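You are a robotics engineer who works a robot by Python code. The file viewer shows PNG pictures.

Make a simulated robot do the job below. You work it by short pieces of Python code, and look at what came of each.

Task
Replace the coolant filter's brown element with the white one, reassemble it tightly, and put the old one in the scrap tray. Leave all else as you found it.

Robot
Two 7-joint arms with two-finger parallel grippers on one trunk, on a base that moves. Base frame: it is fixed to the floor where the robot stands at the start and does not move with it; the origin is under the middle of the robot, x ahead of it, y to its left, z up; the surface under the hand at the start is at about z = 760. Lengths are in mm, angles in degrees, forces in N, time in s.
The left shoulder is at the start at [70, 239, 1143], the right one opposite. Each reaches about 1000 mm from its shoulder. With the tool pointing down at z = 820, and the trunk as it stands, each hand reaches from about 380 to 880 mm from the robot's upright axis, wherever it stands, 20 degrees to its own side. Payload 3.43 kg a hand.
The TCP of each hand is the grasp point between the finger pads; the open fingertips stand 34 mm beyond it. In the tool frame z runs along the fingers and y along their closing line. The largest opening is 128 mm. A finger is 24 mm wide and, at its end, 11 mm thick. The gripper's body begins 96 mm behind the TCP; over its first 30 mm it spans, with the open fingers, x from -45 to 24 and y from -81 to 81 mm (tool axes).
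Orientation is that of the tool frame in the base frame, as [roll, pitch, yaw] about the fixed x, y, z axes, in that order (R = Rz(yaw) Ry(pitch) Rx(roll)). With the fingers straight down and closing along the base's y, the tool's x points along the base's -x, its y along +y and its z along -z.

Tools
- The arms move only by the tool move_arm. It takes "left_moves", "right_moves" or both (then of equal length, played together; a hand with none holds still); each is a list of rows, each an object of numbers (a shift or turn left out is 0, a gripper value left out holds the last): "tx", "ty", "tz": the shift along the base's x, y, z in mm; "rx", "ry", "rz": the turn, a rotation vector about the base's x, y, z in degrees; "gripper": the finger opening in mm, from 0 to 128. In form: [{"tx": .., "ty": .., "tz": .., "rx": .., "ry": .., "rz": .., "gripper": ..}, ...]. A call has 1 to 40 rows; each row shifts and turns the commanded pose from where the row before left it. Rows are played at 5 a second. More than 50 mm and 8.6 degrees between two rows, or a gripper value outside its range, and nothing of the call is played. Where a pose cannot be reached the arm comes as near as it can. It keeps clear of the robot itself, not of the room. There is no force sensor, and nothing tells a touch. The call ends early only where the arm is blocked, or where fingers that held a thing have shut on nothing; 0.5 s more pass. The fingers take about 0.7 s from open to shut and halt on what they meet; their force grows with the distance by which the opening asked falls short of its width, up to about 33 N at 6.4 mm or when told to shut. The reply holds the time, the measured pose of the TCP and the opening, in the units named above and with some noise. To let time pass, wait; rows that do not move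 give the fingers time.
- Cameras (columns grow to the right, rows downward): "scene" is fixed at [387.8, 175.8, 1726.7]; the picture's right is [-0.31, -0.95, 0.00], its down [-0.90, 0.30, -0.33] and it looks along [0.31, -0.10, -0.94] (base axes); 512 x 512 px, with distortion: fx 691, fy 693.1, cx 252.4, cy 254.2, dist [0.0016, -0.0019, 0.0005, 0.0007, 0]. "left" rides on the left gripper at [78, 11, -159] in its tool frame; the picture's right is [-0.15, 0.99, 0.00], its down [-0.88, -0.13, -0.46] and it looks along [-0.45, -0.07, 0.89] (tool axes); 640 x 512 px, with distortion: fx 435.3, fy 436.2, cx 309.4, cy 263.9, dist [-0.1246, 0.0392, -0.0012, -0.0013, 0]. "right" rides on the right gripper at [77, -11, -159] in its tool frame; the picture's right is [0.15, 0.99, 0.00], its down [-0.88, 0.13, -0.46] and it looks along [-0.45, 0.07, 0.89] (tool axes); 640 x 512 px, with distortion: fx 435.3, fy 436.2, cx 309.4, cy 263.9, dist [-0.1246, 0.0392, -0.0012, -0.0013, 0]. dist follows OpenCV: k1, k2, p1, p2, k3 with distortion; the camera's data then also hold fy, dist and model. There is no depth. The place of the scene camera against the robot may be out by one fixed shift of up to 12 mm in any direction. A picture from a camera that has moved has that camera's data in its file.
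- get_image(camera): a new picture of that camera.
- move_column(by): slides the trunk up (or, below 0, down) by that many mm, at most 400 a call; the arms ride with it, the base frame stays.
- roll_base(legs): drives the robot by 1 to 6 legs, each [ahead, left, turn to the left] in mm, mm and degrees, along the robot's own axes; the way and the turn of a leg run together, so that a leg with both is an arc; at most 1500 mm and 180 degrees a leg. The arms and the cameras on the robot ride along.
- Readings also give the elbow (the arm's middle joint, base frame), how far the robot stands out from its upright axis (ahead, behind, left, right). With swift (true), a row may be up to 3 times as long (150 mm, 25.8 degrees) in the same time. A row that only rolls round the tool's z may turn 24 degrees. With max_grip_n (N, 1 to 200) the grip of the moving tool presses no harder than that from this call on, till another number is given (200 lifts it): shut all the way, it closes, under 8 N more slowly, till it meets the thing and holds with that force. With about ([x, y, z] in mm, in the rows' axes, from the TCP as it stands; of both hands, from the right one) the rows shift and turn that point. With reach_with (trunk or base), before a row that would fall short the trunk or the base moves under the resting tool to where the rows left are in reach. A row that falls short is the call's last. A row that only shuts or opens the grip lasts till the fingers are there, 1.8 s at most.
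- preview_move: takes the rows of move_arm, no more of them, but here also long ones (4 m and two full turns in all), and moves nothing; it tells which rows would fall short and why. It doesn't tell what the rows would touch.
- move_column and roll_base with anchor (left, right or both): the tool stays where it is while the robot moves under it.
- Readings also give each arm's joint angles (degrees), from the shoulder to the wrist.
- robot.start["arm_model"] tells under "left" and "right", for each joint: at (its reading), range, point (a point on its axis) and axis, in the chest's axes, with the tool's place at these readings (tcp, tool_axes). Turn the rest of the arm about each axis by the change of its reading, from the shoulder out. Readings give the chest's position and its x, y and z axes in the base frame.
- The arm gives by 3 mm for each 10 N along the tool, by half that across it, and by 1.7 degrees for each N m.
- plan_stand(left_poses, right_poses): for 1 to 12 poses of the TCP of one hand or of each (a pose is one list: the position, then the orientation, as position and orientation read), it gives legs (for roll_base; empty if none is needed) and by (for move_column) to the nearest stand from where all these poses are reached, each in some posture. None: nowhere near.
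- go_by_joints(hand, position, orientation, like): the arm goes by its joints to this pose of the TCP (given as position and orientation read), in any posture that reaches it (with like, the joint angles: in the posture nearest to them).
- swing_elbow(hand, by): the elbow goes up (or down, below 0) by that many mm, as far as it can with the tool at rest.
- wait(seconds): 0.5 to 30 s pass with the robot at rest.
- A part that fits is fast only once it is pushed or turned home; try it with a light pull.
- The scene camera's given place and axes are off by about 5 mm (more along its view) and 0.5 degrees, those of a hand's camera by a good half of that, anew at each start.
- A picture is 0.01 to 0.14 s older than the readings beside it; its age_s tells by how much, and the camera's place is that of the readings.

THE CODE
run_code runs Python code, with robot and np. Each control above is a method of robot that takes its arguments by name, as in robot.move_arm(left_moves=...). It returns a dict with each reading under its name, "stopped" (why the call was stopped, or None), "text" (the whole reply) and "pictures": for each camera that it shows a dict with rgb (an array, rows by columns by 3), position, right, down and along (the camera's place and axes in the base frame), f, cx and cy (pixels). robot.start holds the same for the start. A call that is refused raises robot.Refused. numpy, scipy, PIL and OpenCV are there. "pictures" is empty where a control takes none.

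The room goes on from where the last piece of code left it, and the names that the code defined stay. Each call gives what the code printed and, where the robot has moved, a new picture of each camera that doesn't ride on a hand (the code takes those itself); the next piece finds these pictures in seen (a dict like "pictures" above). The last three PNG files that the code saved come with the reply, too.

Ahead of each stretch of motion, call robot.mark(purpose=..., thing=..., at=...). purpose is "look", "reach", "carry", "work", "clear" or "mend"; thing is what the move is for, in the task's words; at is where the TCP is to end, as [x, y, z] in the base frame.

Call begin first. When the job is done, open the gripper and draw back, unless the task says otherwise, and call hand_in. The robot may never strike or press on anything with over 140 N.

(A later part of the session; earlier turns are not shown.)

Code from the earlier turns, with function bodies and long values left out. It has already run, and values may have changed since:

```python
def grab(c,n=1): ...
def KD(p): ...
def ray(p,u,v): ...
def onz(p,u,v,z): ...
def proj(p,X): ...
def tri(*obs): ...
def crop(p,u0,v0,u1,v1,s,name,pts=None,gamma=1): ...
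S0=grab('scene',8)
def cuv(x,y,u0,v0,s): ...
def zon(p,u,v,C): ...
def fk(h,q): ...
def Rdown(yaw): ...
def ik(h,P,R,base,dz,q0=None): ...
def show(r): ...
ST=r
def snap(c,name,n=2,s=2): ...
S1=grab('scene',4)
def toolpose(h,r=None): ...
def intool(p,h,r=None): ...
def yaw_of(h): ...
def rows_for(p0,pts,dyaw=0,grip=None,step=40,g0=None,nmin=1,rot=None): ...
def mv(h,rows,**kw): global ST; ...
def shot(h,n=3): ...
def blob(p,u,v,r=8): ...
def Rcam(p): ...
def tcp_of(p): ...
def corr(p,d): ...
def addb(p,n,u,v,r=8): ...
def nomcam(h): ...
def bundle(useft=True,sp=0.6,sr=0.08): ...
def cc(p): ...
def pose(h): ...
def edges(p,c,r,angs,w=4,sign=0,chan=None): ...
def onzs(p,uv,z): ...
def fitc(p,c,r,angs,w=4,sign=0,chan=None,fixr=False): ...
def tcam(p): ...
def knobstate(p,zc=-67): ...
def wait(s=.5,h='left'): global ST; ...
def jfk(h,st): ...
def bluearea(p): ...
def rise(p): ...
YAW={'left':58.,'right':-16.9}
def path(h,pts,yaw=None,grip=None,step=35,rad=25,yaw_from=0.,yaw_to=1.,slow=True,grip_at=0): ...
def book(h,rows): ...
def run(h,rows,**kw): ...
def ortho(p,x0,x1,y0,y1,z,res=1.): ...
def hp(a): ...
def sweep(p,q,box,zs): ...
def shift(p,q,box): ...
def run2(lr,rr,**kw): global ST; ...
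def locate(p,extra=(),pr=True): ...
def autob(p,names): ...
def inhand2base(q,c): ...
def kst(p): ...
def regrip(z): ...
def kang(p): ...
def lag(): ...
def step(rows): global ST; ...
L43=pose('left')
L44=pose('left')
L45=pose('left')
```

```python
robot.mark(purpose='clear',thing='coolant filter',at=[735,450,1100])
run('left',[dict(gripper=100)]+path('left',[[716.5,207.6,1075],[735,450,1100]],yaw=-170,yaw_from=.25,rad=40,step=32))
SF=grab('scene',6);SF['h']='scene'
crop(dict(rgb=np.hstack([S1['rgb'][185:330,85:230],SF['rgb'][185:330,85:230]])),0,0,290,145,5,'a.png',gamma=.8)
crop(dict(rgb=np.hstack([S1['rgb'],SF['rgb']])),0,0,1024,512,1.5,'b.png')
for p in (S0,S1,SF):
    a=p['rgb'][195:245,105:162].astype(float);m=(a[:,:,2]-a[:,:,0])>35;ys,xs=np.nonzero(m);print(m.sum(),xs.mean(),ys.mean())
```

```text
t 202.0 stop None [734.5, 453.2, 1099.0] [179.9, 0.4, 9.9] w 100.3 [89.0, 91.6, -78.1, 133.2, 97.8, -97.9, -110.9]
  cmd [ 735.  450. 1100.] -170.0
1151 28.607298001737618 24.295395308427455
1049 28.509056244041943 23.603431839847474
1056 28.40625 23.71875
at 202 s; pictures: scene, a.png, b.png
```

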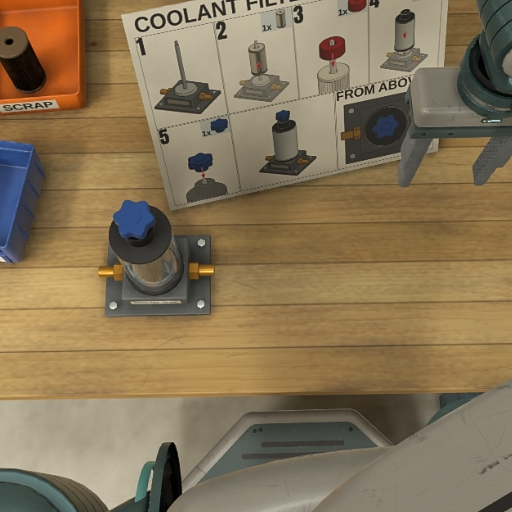

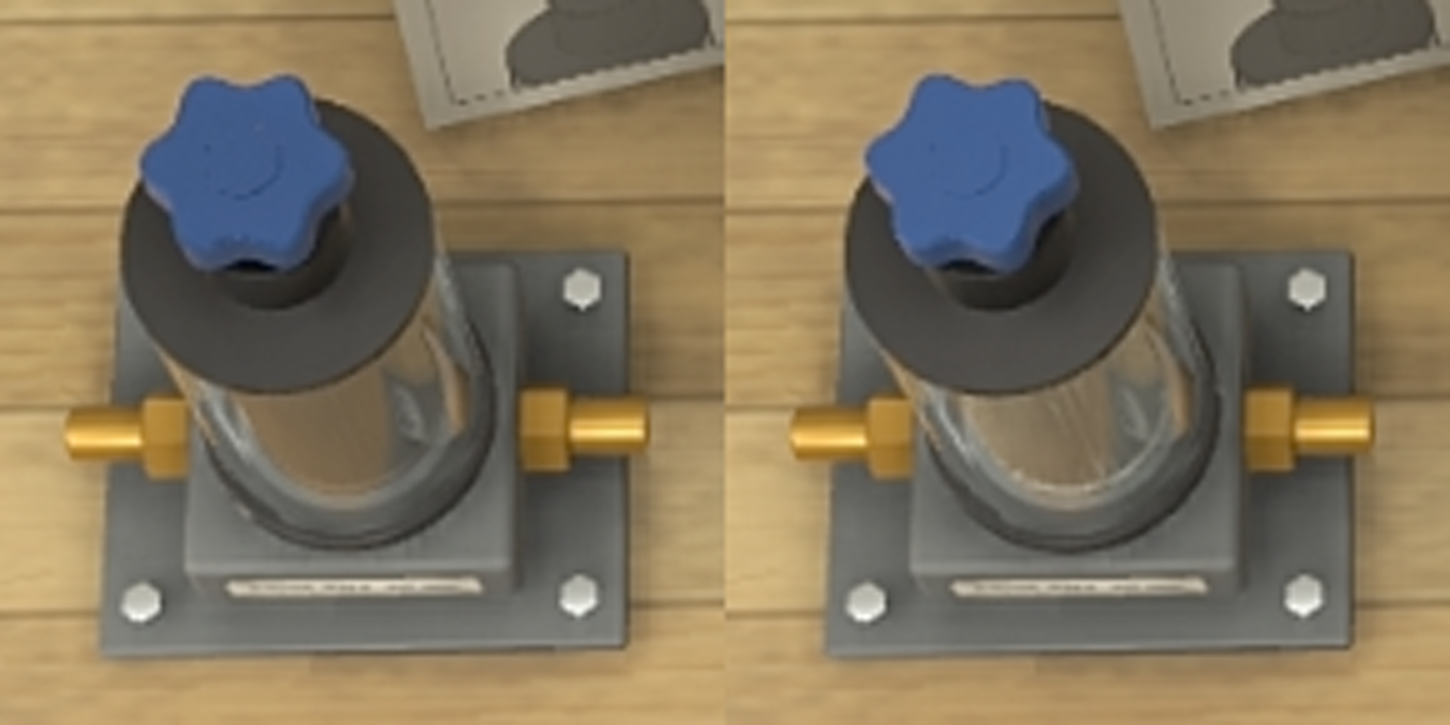

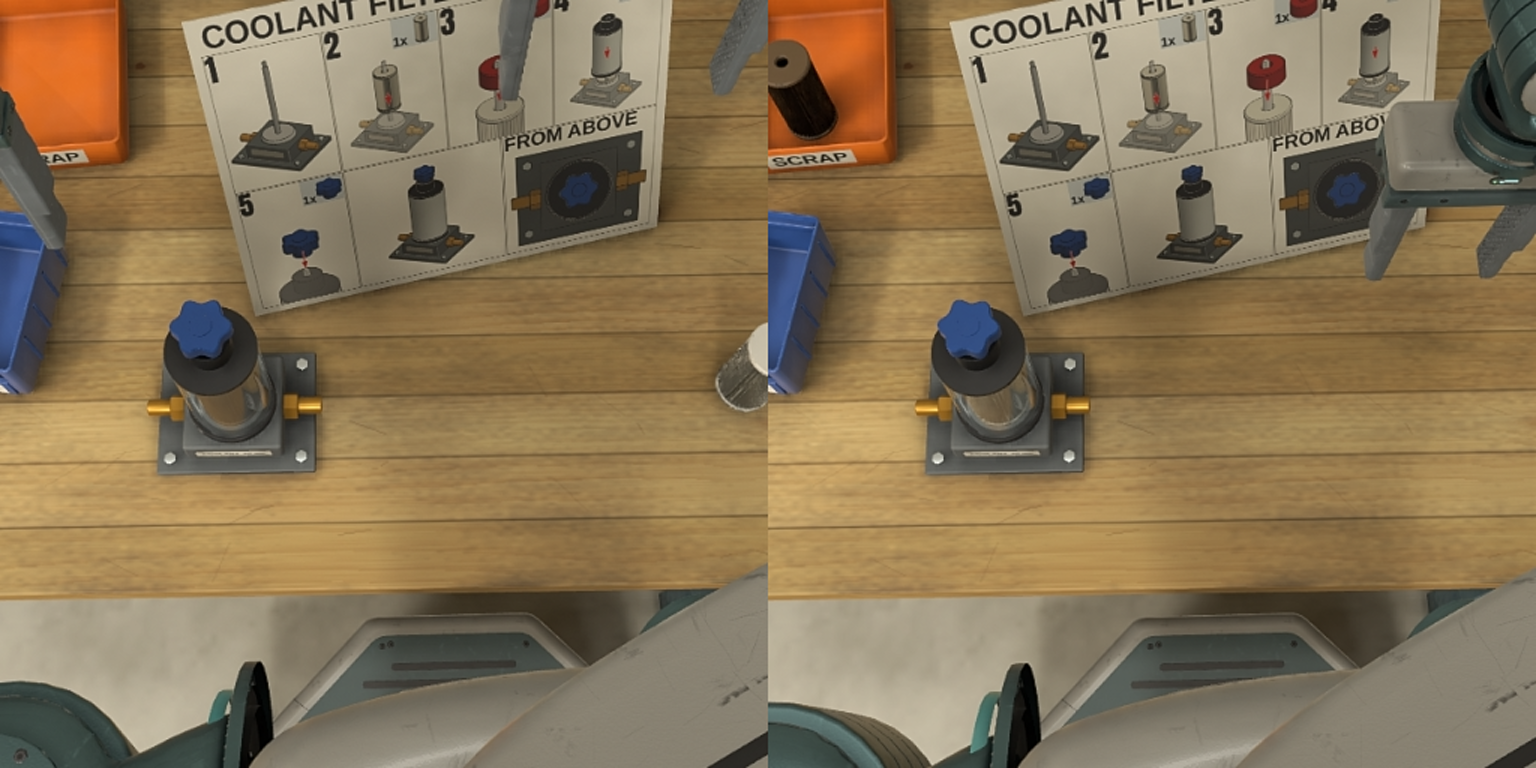

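Request:
hand_in()

```text
Handed in.
```

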